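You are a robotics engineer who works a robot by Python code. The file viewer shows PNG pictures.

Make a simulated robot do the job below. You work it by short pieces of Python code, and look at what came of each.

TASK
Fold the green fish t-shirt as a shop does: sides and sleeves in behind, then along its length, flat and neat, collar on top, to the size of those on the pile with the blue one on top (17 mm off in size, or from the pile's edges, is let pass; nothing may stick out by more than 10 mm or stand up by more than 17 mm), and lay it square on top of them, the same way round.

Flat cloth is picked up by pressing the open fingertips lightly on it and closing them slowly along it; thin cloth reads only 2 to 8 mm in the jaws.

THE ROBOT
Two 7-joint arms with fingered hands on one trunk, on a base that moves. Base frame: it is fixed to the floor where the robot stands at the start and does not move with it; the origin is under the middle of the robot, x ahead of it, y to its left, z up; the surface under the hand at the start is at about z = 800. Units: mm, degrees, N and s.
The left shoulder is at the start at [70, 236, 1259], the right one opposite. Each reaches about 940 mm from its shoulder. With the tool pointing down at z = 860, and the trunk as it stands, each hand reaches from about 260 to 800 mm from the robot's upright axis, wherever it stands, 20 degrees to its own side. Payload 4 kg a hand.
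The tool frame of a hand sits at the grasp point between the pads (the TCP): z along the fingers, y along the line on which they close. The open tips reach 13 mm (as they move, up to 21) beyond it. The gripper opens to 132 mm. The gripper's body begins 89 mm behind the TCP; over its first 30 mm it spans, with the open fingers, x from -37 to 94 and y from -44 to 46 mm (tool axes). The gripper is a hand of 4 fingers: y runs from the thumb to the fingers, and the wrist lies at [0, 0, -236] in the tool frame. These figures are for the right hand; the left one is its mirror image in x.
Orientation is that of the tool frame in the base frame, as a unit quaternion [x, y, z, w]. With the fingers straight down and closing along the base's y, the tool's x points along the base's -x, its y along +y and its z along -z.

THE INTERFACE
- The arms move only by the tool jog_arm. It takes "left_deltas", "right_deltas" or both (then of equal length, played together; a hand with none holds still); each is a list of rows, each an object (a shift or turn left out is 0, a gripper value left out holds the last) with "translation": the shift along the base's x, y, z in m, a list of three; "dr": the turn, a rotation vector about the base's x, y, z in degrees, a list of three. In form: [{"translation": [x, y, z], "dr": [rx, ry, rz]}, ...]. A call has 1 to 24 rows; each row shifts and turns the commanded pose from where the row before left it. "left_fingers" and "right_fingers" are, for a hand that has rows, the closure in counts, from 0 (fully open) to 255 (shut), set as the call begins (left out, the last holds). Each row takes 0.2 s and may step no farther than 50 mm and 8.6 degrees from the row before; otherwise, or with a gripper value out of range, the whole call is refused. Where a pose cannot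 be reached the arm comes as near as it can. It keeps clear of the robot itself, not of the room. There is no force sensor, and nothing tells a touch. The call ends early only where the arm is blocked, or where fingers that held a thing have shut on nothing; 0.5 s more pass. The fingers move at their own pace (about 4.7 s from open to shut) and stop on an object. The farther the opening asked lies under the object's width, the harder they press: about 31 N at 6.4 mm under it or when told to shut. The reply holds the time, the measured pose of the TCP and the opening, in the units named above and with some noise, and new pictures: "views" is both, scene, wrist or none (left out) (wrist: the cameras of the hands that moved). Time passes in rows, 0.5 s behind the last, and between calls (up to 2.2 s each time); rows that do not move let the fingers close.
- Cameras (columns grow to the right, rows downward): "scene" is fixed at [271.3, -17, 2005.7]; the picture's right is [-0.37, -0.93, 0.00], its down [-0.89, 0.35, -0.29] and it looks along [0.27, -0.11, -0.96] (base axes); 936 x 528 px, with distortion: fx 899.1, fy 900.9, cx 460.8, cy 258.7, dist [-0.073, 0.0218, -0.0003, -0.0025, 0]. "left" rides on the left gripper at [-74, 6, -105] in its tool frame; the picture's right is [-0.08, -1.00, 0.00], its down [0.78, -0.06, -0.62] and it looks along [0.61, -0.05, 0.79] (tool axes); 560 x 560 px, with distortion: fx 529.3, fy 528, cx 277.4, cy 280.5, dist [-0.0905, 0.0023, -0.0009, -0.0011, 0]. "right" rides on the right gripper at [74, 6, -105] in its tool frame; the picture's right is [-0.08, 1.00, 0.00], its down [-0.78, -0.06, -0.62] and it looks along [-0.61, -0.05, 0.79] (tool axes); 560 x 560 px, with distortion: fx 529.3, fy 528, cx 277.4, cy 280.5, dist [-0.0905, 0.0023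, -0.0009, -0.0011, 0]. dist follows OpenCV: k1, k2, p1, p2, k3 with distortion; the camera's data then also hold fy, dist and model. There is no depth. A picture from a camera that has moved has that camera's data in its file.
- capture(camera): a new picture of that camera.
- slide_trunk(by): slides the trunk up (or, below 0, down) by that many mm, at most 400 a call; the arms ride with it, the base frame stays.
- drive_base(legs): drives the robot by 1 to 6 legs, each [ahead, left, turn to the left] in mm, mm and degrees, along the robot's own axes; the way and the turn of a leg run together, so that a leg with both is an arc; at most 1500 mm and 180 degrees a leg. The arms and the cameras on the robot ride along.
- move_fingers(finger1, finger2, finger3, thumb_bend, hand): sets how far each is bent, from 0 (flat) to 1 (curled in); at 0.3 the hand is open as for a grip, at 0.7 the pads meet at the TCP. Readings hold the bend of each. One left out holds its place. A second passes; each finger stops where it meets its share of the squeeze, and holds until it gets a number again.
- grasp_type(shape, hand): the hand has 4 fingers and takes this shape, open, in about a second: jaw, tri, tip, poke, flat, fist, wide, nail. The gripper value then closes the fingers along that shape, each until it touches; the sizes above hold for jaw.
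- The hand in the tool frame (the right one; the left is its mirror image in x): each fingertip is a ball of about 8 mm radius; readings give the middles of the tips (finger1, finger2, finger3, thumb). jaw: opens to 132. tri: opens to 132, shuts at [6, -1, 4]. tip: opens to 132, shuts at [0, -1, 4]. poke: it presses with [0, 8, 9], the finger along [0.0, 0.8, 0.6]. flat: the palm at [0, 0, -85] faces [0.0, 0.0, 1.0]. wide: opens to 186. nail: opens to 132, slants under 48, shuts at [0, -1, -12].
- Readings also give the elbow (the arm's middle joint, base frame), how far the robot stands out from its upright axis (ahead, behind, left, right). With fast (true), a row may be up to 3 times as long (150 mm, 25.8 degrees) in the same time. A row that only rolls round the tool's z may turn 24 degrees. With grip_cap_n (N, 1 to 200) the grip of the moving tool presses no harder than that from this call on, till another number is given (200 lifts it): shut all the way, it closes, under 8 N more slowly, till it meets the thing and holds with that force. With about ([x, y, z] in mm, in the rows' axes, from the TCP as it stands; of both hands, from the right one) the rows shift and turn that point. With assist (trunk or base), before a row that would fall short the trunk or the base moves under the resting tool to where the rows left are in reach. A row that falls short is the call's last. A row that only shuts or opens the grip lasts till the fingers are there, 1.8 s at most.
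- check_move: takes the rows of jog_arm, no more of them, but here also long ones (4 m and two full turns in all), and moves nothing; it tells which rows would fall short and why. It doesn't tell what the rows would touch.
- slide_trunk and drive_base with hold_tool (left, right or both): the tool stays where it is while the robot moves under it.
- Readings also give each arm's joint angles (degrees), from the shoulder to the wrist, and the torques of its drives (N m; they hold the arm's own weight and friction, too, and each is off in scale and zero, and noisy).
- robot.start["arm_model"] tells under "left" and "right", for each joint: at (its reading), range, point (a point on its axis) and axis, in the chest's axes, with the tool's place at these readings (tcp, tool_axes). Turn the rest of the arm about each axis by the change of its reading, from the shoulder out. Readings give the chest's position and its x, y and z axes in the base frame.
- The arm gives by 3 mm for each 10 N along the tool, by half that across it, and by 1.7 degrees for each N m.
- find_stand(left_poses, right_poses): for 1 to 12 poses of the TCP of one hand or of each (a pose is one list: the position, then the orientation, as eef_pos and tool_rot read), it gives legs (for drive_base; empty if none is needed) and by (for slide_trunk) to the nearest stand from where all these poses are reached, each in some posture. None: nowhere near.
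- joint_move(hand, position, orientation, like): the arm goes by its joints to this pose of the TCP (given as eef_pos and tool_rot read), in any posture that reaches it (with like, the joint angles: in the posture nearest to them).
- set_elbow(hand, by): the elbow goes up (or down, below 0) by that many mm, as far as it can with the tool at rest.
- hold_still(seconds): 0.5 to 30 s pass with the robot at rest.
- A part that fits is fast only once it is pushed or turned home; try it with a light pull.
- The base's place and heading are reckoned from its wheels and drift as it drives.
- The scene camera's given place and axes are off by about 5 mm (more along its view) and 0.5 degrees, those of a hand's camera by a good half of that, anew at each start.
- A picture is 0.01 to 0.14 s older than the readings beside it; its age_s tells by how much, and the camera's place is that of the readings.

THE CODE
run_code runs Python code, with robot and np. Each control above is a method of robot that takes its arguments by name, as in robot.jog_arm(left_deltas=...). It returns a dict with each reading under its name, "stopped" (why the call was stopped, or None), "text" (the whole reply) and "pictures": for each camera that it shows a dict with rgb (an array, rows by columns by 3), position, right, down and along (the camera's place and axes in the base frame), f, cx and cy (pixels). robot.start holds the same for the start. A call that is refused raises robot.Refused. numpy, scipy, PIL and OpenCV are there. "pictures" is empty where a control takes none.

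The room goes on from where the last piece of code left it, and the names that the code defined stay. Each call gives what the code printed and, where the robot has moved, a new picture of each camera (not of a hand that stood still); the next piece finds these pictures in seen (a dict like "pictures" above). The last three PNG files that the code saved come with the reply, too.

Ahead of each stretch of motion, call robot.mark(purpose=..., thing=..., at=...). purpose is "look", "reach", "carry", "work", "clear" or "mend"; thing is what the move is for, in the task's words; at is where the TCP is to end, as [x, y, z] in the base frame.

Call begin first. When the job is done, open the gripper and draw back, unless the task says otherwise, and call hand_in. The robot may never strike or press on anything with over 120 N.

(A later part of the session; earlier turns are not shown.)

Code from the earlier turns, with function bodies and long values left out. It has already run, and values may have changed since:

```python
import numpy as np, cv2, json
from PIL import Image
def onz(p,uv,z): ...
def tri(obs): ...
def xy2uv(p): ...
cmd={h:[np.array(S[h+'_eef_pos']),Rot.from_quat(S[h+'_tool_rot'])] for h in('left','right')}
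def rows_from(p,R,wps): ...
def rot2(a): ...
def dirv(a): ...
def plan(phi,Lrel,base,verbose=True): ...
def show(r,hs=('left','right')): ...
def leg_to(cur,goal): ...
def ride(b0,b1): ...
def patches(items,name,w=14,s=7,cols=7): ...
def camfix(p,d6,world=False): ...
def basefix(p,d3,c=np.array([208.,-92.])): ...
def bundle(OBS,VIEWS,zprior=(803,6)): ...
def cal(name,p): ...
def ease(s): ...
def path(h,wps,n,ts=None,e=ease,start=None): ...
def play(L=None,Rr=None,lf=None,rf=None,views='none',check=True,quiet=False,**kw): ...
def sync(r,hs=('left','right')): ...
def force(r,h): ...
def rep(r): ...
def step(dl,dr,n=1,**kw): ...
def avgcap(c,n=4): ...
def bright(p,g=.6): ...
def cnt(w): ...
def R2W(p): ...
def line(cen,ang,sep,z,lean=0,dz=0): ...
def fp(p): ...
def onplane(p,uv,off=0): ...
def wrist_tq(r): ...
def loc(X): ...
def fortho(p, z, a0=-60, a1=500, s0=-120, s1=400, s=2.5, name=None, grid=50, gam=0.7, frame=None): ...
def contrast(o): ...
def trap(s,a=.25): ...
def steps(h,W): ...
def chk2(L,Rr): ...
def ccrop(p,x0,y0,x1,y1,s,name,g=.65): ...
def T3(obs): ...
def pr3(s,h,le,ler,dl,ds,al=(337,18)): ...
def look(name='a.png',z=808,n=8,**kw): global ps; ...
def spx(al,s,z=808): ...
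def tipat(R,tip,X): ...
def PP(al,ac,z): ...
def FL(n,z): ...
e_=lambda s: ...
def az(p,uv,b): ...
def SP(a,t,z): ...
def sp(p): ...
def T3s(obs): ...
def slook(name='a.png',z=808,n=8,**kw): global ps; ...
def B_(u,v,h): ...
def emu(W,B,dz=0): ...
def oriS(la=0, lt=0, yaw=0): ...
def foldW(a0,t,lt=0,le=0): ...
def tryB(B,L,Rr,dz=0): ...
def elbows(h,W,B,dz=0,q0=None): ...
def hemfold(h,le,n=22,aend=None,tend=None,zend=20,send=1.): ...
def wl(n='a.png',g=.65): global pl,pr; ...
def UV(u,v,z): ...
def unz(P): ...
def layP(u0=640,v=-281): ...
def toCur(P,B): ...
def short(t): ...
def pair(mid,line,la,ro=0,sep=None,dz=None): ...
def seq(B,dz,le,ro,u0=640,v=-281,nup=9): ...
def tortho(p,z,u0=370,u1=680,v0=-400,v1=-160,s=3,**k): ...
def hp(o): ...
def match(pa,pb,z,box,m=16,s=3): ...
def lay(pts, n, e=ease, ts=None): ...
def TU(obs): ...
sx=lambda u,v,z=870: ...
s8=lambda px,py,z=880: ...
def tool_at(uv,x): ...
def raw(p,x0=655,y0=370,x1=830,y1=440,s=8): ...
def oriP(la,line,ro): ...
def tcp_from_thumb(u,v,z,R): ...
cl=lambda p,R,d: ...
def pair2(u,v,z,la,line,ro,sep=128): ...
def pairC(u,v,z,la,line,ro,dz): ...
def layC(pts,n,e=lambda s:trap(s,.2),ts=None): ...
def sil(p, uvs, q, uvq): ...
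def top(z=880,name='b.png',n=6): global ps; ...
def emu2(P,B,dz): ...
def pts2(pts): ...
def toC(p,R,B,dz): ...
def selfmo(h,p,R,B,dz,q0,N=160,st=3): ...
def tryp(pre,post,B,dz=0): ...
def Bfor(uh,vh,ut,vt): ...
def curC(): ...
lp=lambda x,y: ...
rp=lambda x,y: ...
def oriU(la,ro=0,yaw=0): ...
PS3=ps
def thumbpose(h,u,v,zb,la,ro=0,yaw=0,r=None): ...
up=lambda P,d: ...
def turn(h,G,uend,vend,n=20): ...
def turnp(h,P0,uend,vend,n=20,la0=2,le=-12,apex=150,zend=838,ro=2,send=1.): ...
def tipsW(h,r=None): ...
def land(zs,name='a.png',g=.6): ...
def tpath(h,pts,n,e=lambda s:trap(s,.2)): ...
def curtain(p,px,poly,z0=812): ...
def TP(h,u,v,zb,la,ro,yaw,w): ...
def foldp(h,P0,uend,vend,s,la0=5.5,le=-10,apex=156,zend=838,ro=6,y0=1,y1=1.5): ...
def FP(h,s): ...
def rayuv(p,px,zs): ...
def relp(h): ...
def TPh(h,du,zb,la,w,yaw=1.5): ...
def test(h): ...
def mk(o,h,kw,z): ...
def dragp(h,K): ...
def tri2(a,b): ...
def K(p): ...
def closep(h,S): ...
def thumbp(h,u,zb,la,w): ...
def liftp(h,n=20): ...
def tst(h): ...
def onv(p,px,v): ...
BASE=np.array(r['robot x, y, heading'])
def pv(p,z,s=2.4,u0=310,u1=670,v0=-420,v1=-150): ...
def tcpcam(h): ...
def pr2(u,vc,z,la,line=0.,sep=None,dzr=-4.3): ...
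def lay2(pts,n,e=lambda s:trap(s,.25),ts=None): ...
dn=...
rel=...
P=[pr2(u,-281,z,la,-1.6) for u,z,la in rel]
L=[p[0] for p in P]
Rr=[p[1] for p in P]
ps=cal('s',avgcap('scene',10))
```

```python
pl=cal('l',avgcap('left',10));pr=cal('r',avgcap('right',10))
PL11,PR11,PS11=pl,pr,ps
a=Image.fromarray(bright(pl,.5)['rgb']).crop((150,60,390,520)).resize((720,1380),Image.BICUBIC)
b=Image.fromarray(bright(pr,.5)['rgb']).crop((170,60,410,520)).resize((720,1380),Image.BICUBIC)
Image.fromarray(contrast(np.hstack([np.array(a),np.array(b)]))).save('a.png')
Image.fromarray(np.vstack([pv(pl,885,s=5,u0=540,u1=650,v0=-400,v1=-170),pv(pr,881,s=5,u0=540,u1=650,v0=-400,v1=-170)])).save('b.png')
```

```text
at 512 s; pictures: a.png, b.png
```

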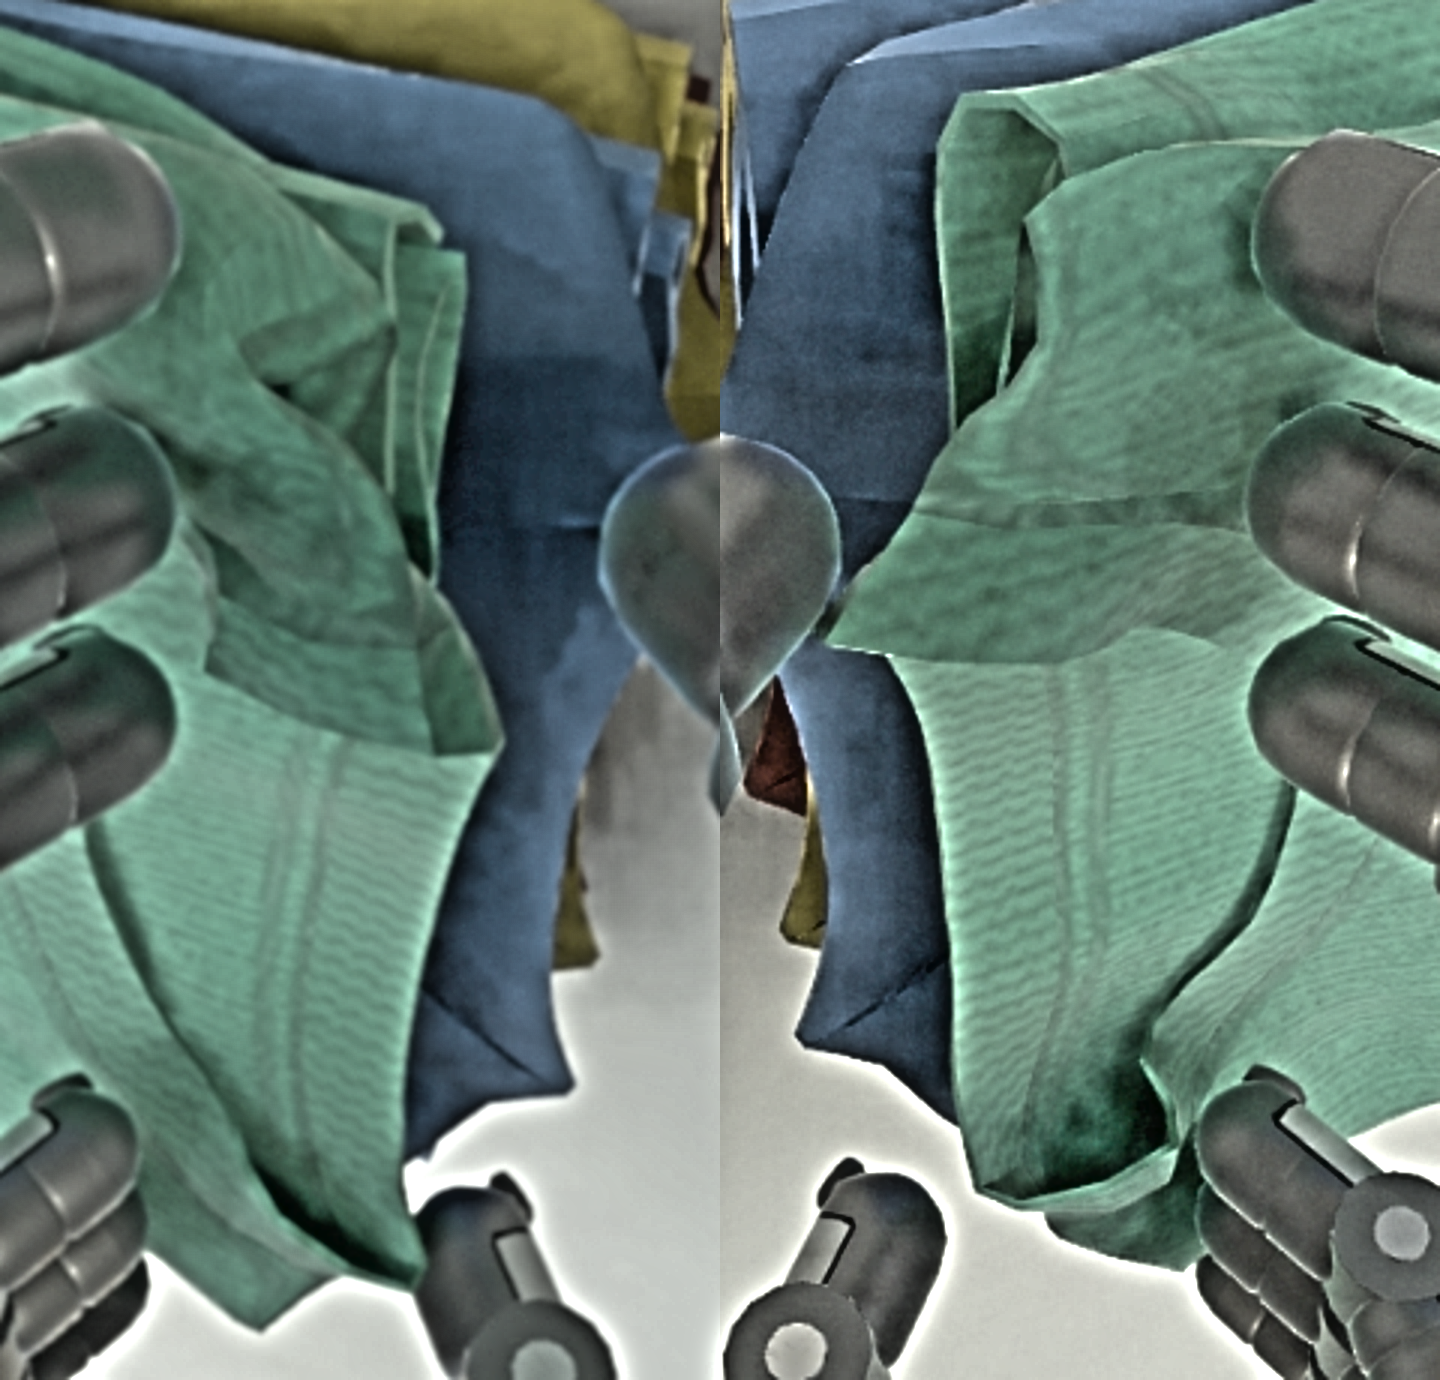

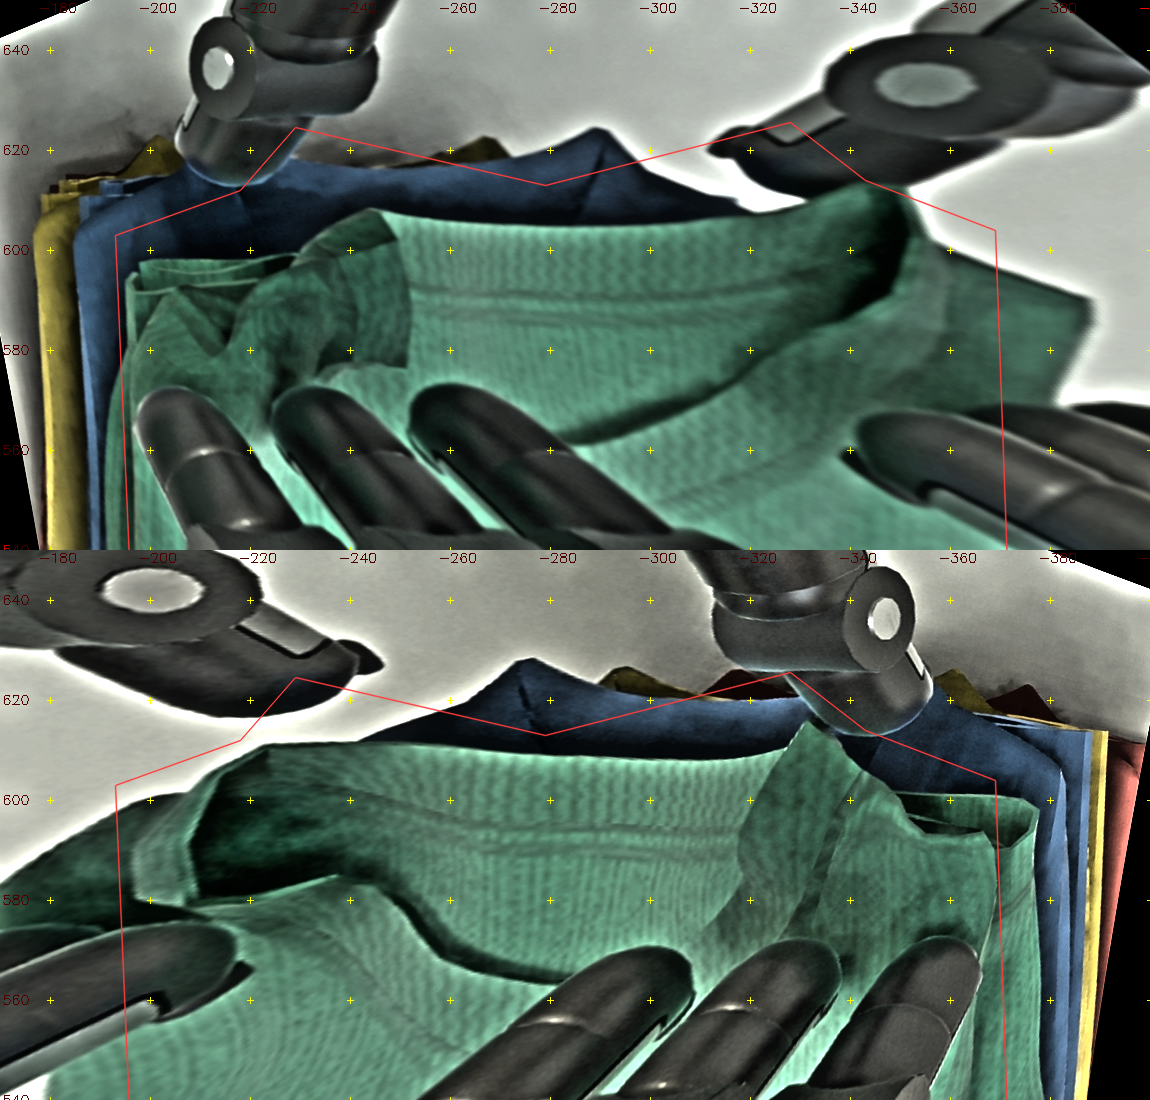

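```python
cl=lambda x,y:(150+(x+.5)/3-.5,60+(y+.5)/3-.5);cr_=lambda x,y:(170+(x-720+.5)/3-.5,60+(y+.5)/3-.5)
for nm,a,b in [('left tip',(500,748),(977,1190)),('left rib top',(435,753),(1025,1205)),('left kink',(205,668),(1175,1150)),('right tip',(415,1290),(828,645)),('right shoulder',(262,1330),(1025,215)),('right rib kink',(265,1215),(1065,660)),('left shoulder?',(388,320),(1045,1215))]:
    X,e=tri([(pl,cl(*a)),(pr,cr_(*b))]);print(nm,xy2uv(X).round(1),X[2].round(1),np.round(e,1))
```

```text
left tip [ 611.4 -239.8] 889.7 [1.8 1.8]
left rib top [ 606.8 -238.9] 894.1 [1.7 1.7]
left kink [ 585.6 -237.5] 896.3 [2.2 2.2]
right tip [ 615.8 -339.1] 889.9 [1.8 1.8]
right shoulder [ 595.3 -371.9] 890.3 [2.3 2.3]
right rib kink [ 595.7 -330.6] 893.8 [2.5 2.5]
left shoulder? [ 596.6 -205.7] 882.8 [5. 5.]
at 512 s; pictures: none, as the robot has not moved
```

```python
pts=[(601,-281,895.5,26,-1.6),(615,-281,892.5,22,-1.6),(630,-281,889.5,17.5,-1.6),(645,-281,889,13,-1.6),(656,-281,898,9,-1.6),(655,-281,925,5,-1.6),(635,-281,965,0,-1.6)]
L,Rr=lay2(pts,17,ts=[0,.14,.3,.46,.6,.78,1],e=lambda s:trap(s,.12))
print(steps('left',L),steps('right',Rr))
r=play(L,Rr)
wl('a.png');ps=cal('s',avgcap('scene',10))
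Image.fromarray(np.hstack([pv(pl,890,s=3,u0=480,u1=660,v0=-400,v1=-170),pv(pr,886,s=3,u0=480,u1=660,v0=-400,v1=-170)])).save('b.png')
```

```text
(14, 2.0) (14, 2.0)
t 516.7 stopped None base [-70.7, -286.0, -22.7] chest [-65.8, -286.9, 1288.8]
  left [501.4, -444.0, 965.5] dcmd [-3.5  1.1  0.5] [ 0.3  0.4 -0.1] w 34.6 q [106.4, 16.4, -119.1, 83.8, -62.1, 20.3, -20.0] elbow uv [446.  15.] 1371.0
  right [450.8, -558.1, 961.4] dcmd [-2.6  2.   0.7] [ 0.1  0.1 -0.2] w 32.8 q [105.0, 13.7, -117.5, 82.4, -62.7, 19.3, -21.0] elbow uv [ 448. -583.] 1364.1
at 517 s; pictures: scene, right, left, a.png, b.png
```

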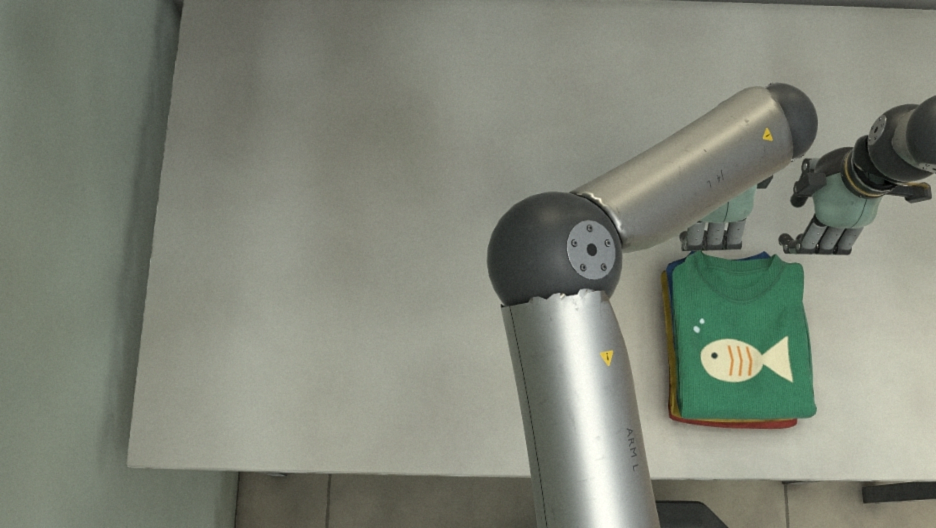

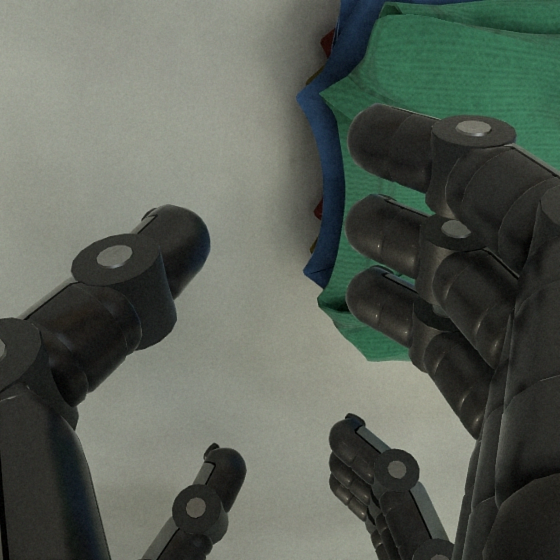

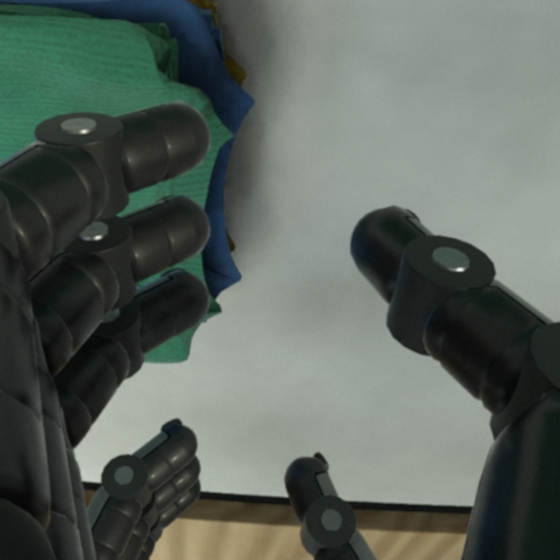

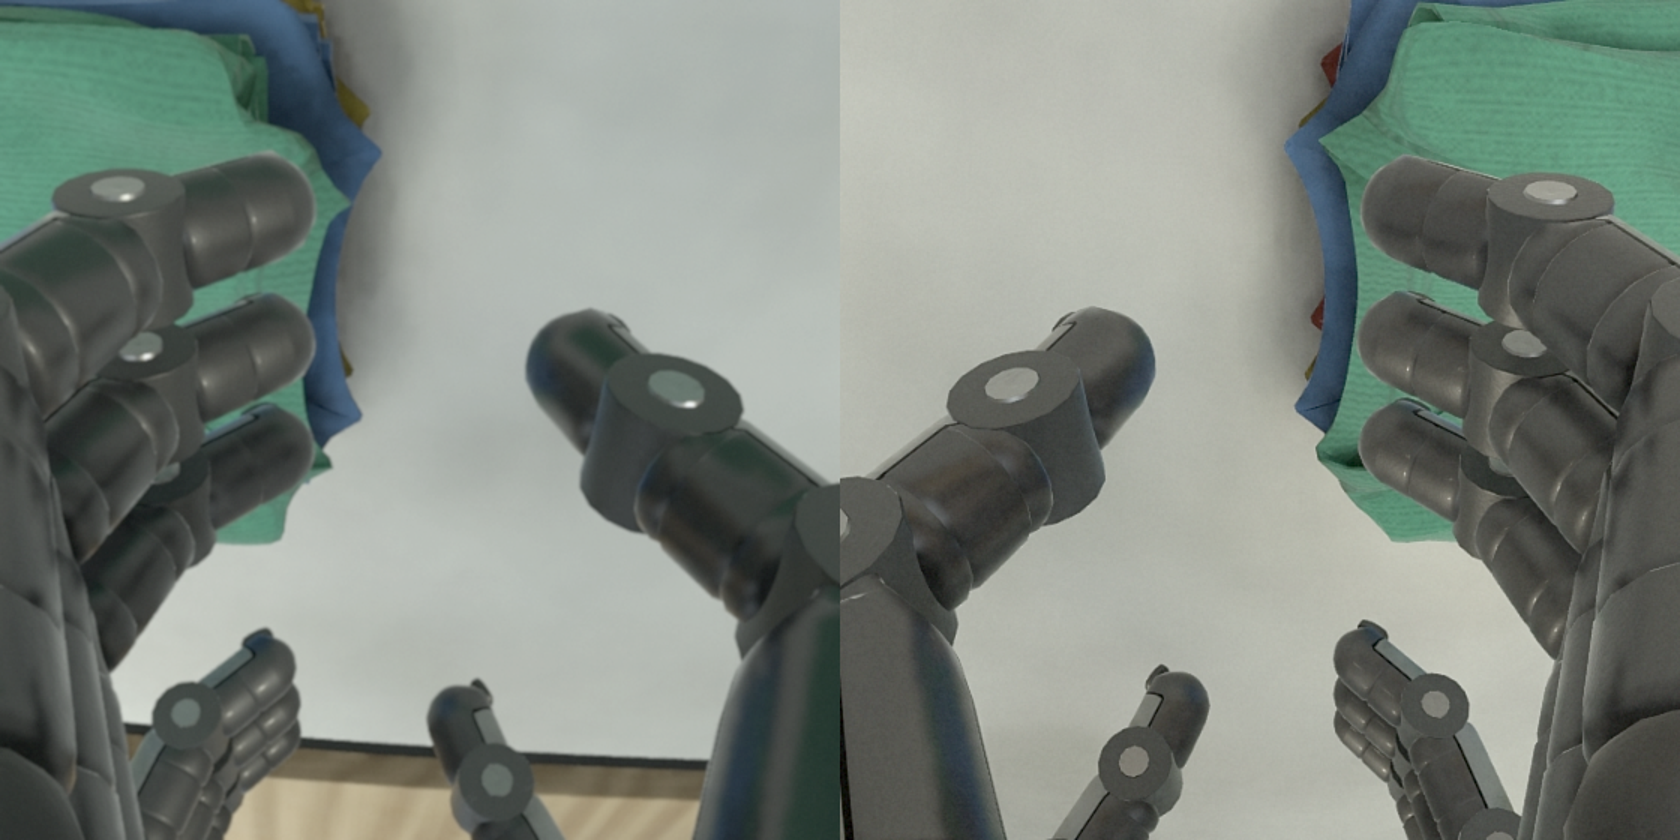

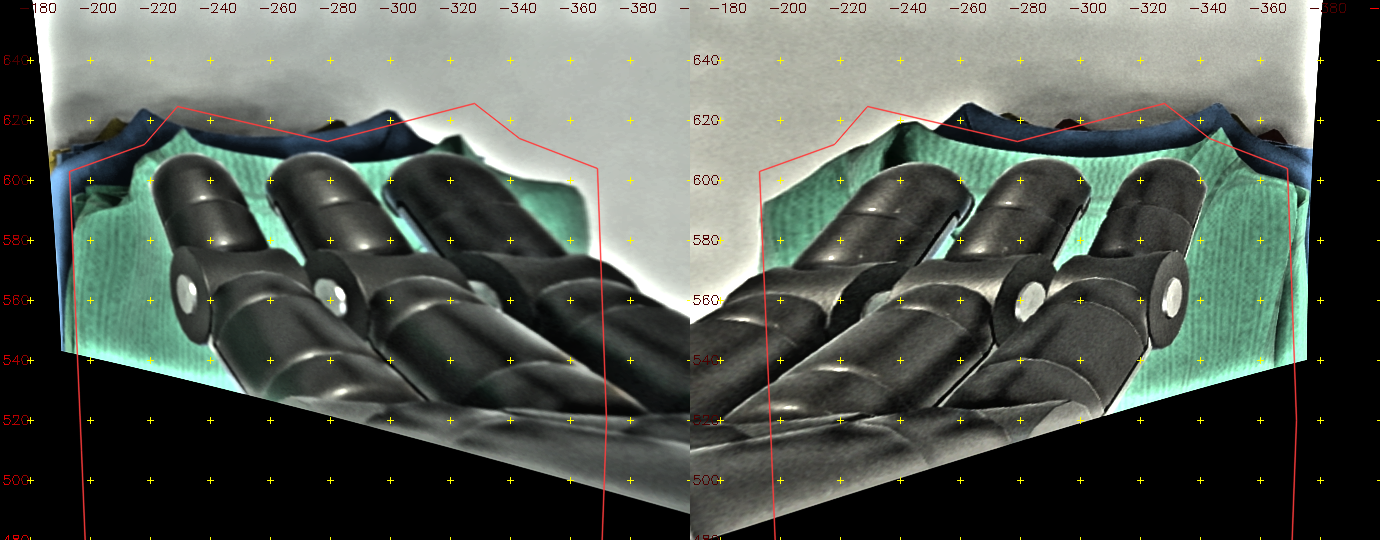

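```python
ps=cal('s',avgcap('scene',16));pl=cal('l',avgcap('left',8));pr=cal('r',avgcap('right',8))
PS12,PL12,PR12=ps,pl,pr
kw=dict(s=3.6,u0=375,u1=650,v0=-400,v1=-165)
Image.fromarray(np.hstack([pv(ps,882,**kw),pv(ps,859,**kw)])).save('a.png')
a=Image.fromarray(bright(ps,.7)['rgb']).crop((645,235,835,445)).resize((950,1050),Image.BICUBIC)
b=Image.fromarray(bright(PS3,.7)['rgb']).crop((645,235,835,445)).resize((950,1050),Image.BICUBIC)
Image.fromarray(np.hstack([np.array(a),np.array(b)])).save('b.png')
```

```text
at 517 s; pictures: a.png, b.png
```

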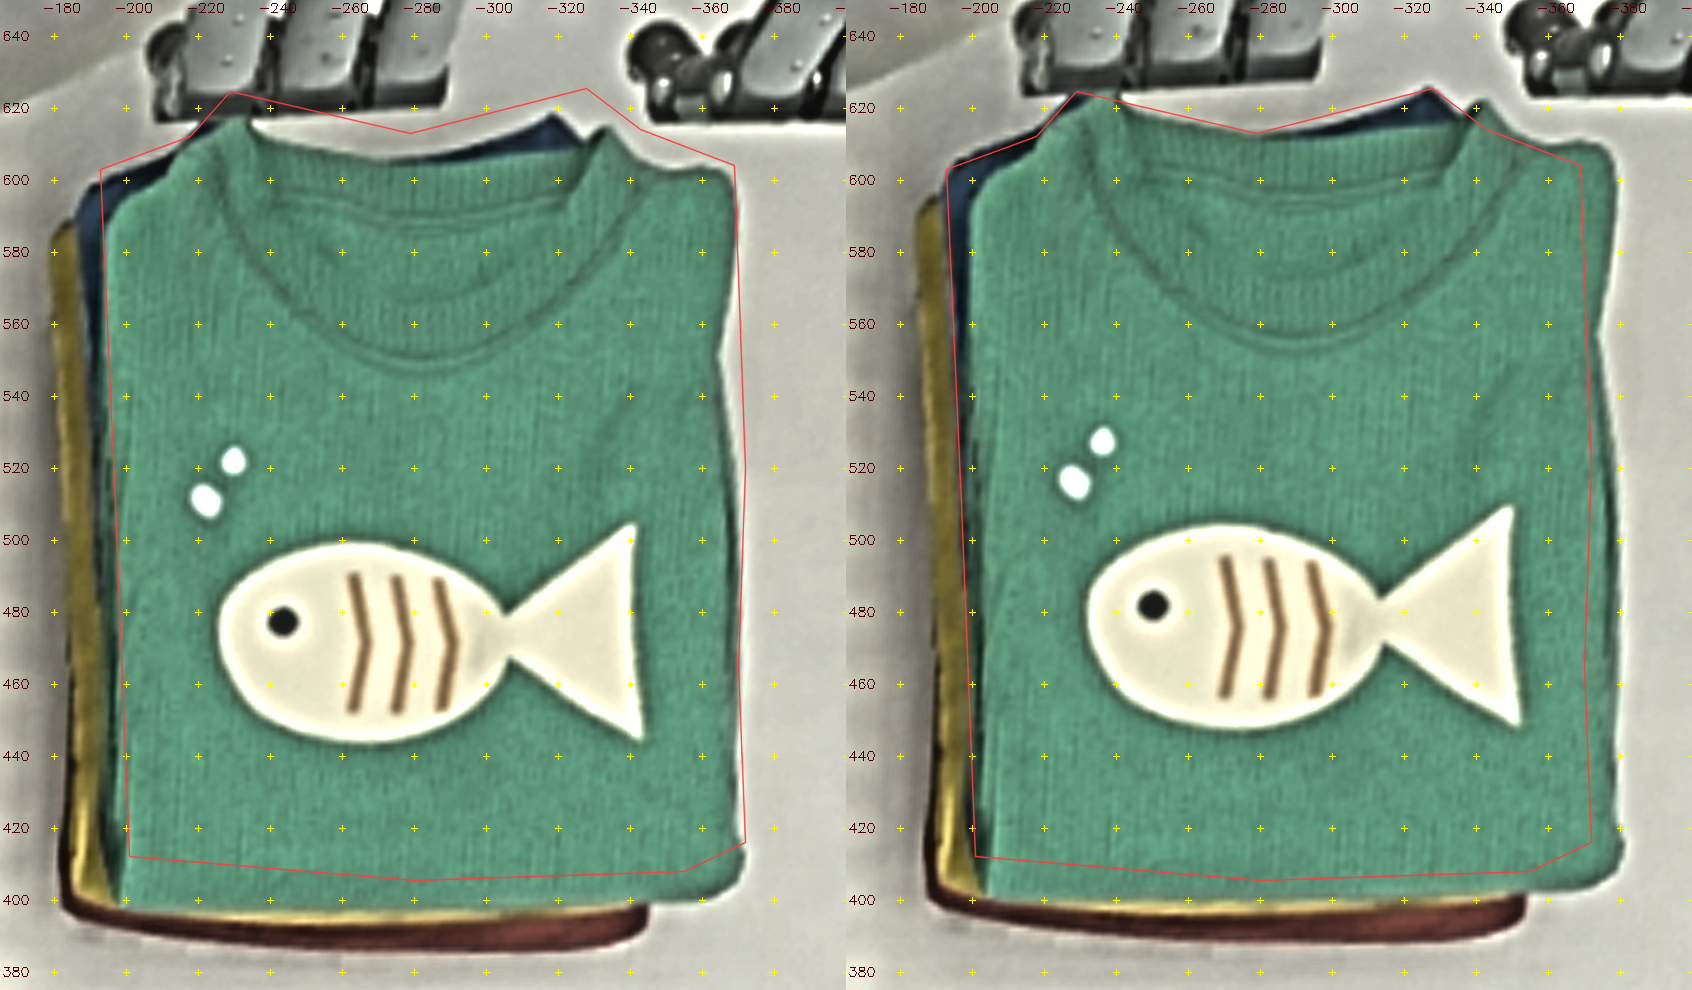

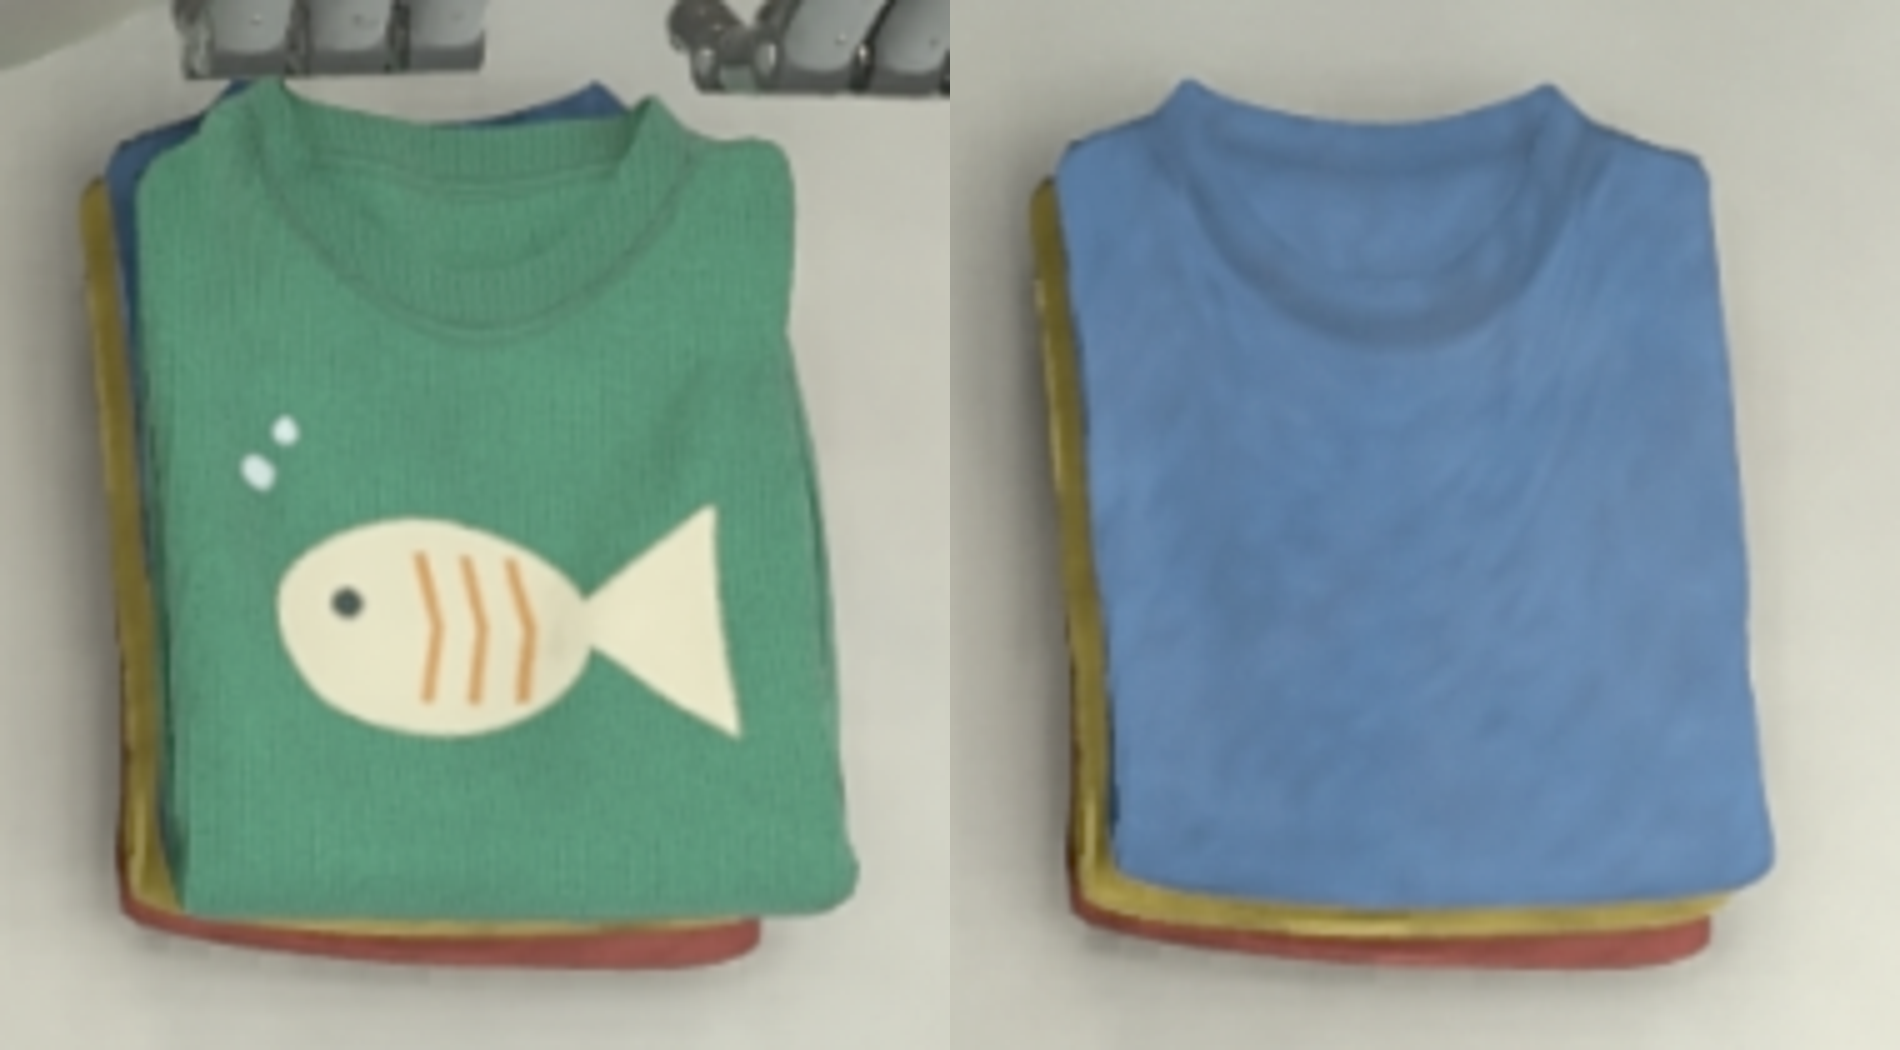

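```python
L=path('left',[(UV(560,-185,1020),oriU(-4,4,0)),(UV(420,-135,1050),oriU(-12,2,0))],15,e=lambda s:trap(s,.25))
Rr=path('right',[(UV(560,-375,1016),oriU(-4,-4,0)),(UV(420,-425,1046),oriU(-12,-2,0))],15,e=lambda s:trap(s,.25))
print(steps('left',L),steps('right',Rr),elbows('right',Rr[::4]+Rr[-1:],BASE)[-1],elbows('left',L[::4]+L[-1:],BASE)[-1])
robot.mark(purpose='clear',thing='green fish t-shirt',at=[float(x) for x in L[-1][0]])
r=play(L,Rr,lf=0,rf=0)
wl('a.png')
```

```text
(23, 1.2) (22, 1.3) ([377.0, -710.0], 1389, 9, [117.0, 37.0, -96.0, 141.0, -81.0, 10.0, 12.0]) ([365.0, 155.0], 1385, 13, [117.0, 42.0, -97.0, 141.0, -81.0, 12.0, 11.0])
Traceback (most recent call last):
  File "code264", line 5, in <module>
    r=play(L,Rr,lf=0,rf=0)
  File "code15", line 20, in play
    if 'would fall short' in t: raise RuntimeError(t)
                                ^^^^^^^^^^^^^^^^^^^^^
RuntimeError: left hand would fall short: row 14 (row 14: joint 4 at its end (1 is at the shoulder); short by 7.0 mm and 0.0 degrees; the last pose is in reach with the trunk moved by -100.0 mm; with assist the robot looks for a place from which the rows are in reach)
left fingertips at the last pose, as now bent (base frame): [[320.0, -255.0, 1040.0], [311.0, -276.0, 1041.0], [303.0, -298.0, 1042.0], [358.0, -294.0, 1052.0]]
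right fingertips at the last pose, as now bent (base frame): [[192.0, -564.0, 1035.0], [201.0, -543.0, 1036.0], [210.0, -521.0, 1037.0], [249.0, -561.0, 1048.0]]
at 517 s; pictures: scene
```

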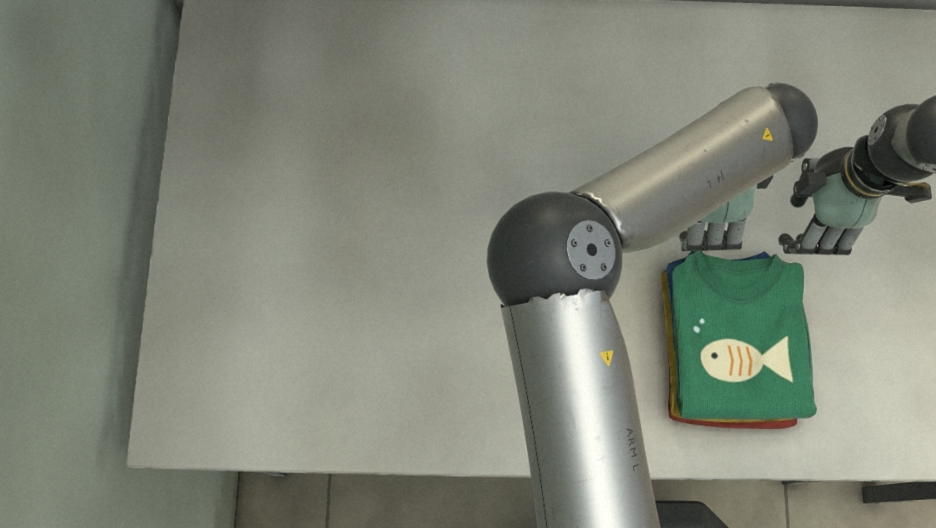

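```python
L=path('left',[(UV(570,-185,1010),oriU(-2,4,0)),(UV(470,-130,1035),oriU(-6,3,0))],13,e=lambda s:trap(s,.25))
Rr=path('right',[(UV(570,-375,1006),oriU(-2,-4,0)),(UV(470,-430,1031),oriU(-6,-3,0))],13,e=lambda s:trap(s,.25))
robot.mark(purpose='clear',thing='green fish t-shirt',at=[float(x) for x in L[-1][0]])
r=play(L,Rr,lf=0,rf=0)
wl('a.png')
```

```text
t 519.8 stopped None base [-70.7, -286.0, -22.7] chest [-67.2, -286.0, 1288.6]
  left [381.4, -298.6, 1035.7] dcmd [-3.1  1.4  0.7] [0.1 0.5 0. ] w 131.7 q [120.7, 41.8, -113.9, 132.5, -69.4, 9.1, 0.3] elbow uv [361. 154.] 1420.1
  right [268.1, -574.3, 1031.6] dcmd [-1.6  2.8  0.6] [-0.1 -0.3 -0.4] w 131.8 q [119.4, 36.5, -112.9, 131.3, -68.6, 8.0, 1.7] elbow uv [ 375. -710.] 1424.0
at 520 s; pictures: scene, right, left, a.png
```

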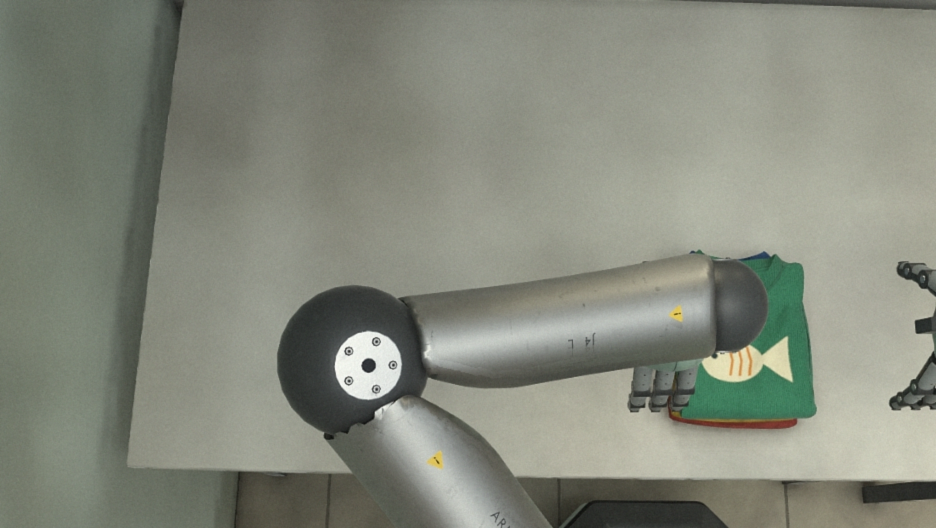

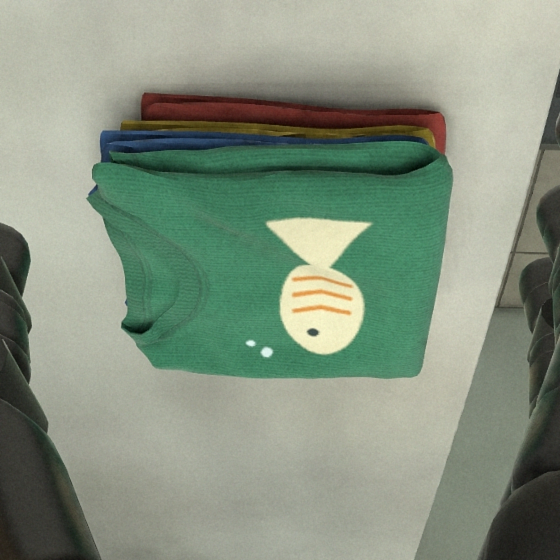

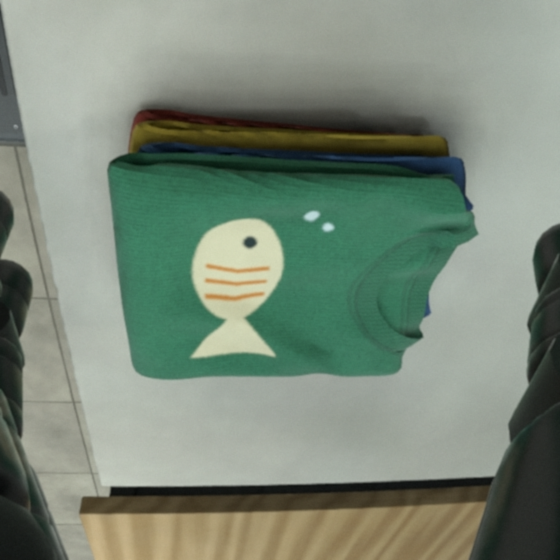

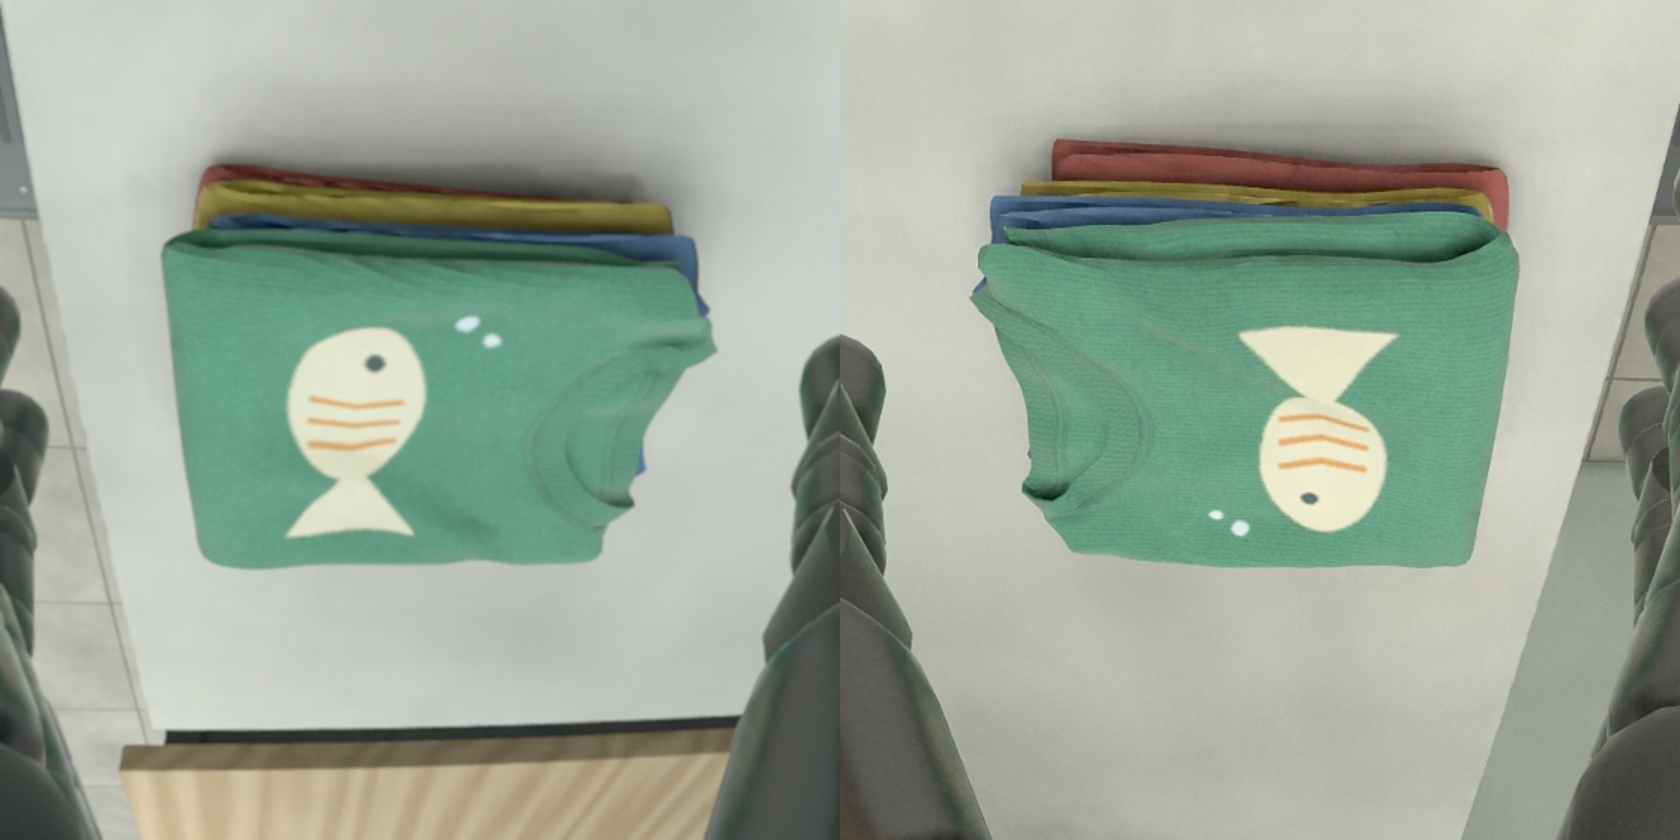

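```python
pl=cal('l',avgcap('left',14));pr=cal('r',avgcap('right',14))
PL13,PR13=pl,pr
a=Image.fromarray(bright(pl,.6)['rgb']).crop((95,95,495,395)).resize((1600,1200),Image.BICUBIC)
b=Image.fromarray(bright(pr,.6)['rgb']).crop((70,85,470,385)).resize((1600,1200),Image.BICUBIC)
Image.fromarray(contrast(np.array(a))).save('a.png');Image.fromarray(contrast(np.array(b))).save('b.png')
print('table right end',xy2uv(onz(pl,(300,483),807)))
for nm,a,b in [('eye',(375,363),(1309,498)),('bub1',(467,324),(1240,528)),('bub2',(492,341),(1216,515)),('tail top',(414,535),(1238,333)),('tail bot',(286,538),(1399,335)),('waist',(353,478),(1321,400)),('stripe1',(357,406),(1321,460)),('stripe3',(355,449),(1320,415)),('left tip',(717,350),(1022,488)),('right tip',(634,504),(970,297))]:
    X,e=tri([(pl,lp(*a)),(pr,rp(*b))]);print(nm,xy2uv(X).round(1),X[2].round(1),np.round(e,1))
```

```text
table right end [ 574.40645249 -696.33175145]
eye [ 474.2 -242.4] 887.1 [0.9 0.9]
bub1 [ 507.4 -221.6] 888.8 [1. 1.]
bub2 [ 518.4 -229.5] 888.2 [1.1 1.1]
tail top [ 498.3 -337.7] 893.7 [0.9 0.9]
tail bot [ 439.1 -338.5] 894.8 [1.1 1.1]
waist [ 468.2 -303.3] 890.4 [1.2 1.2]
stripe1 [ 468.5 -265.6] 886.0 [0.9 0.9]
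stripe3 [ 468.8 -290.8] 885.1 [1. 1.]
left tip [ 616.5 -234.9] 881.2 [1.9 1.9]
right tip [ 613.8 -339.9] 872.3 [1.4 1.4]
at 520 s; pictures: a.png, b.png
```

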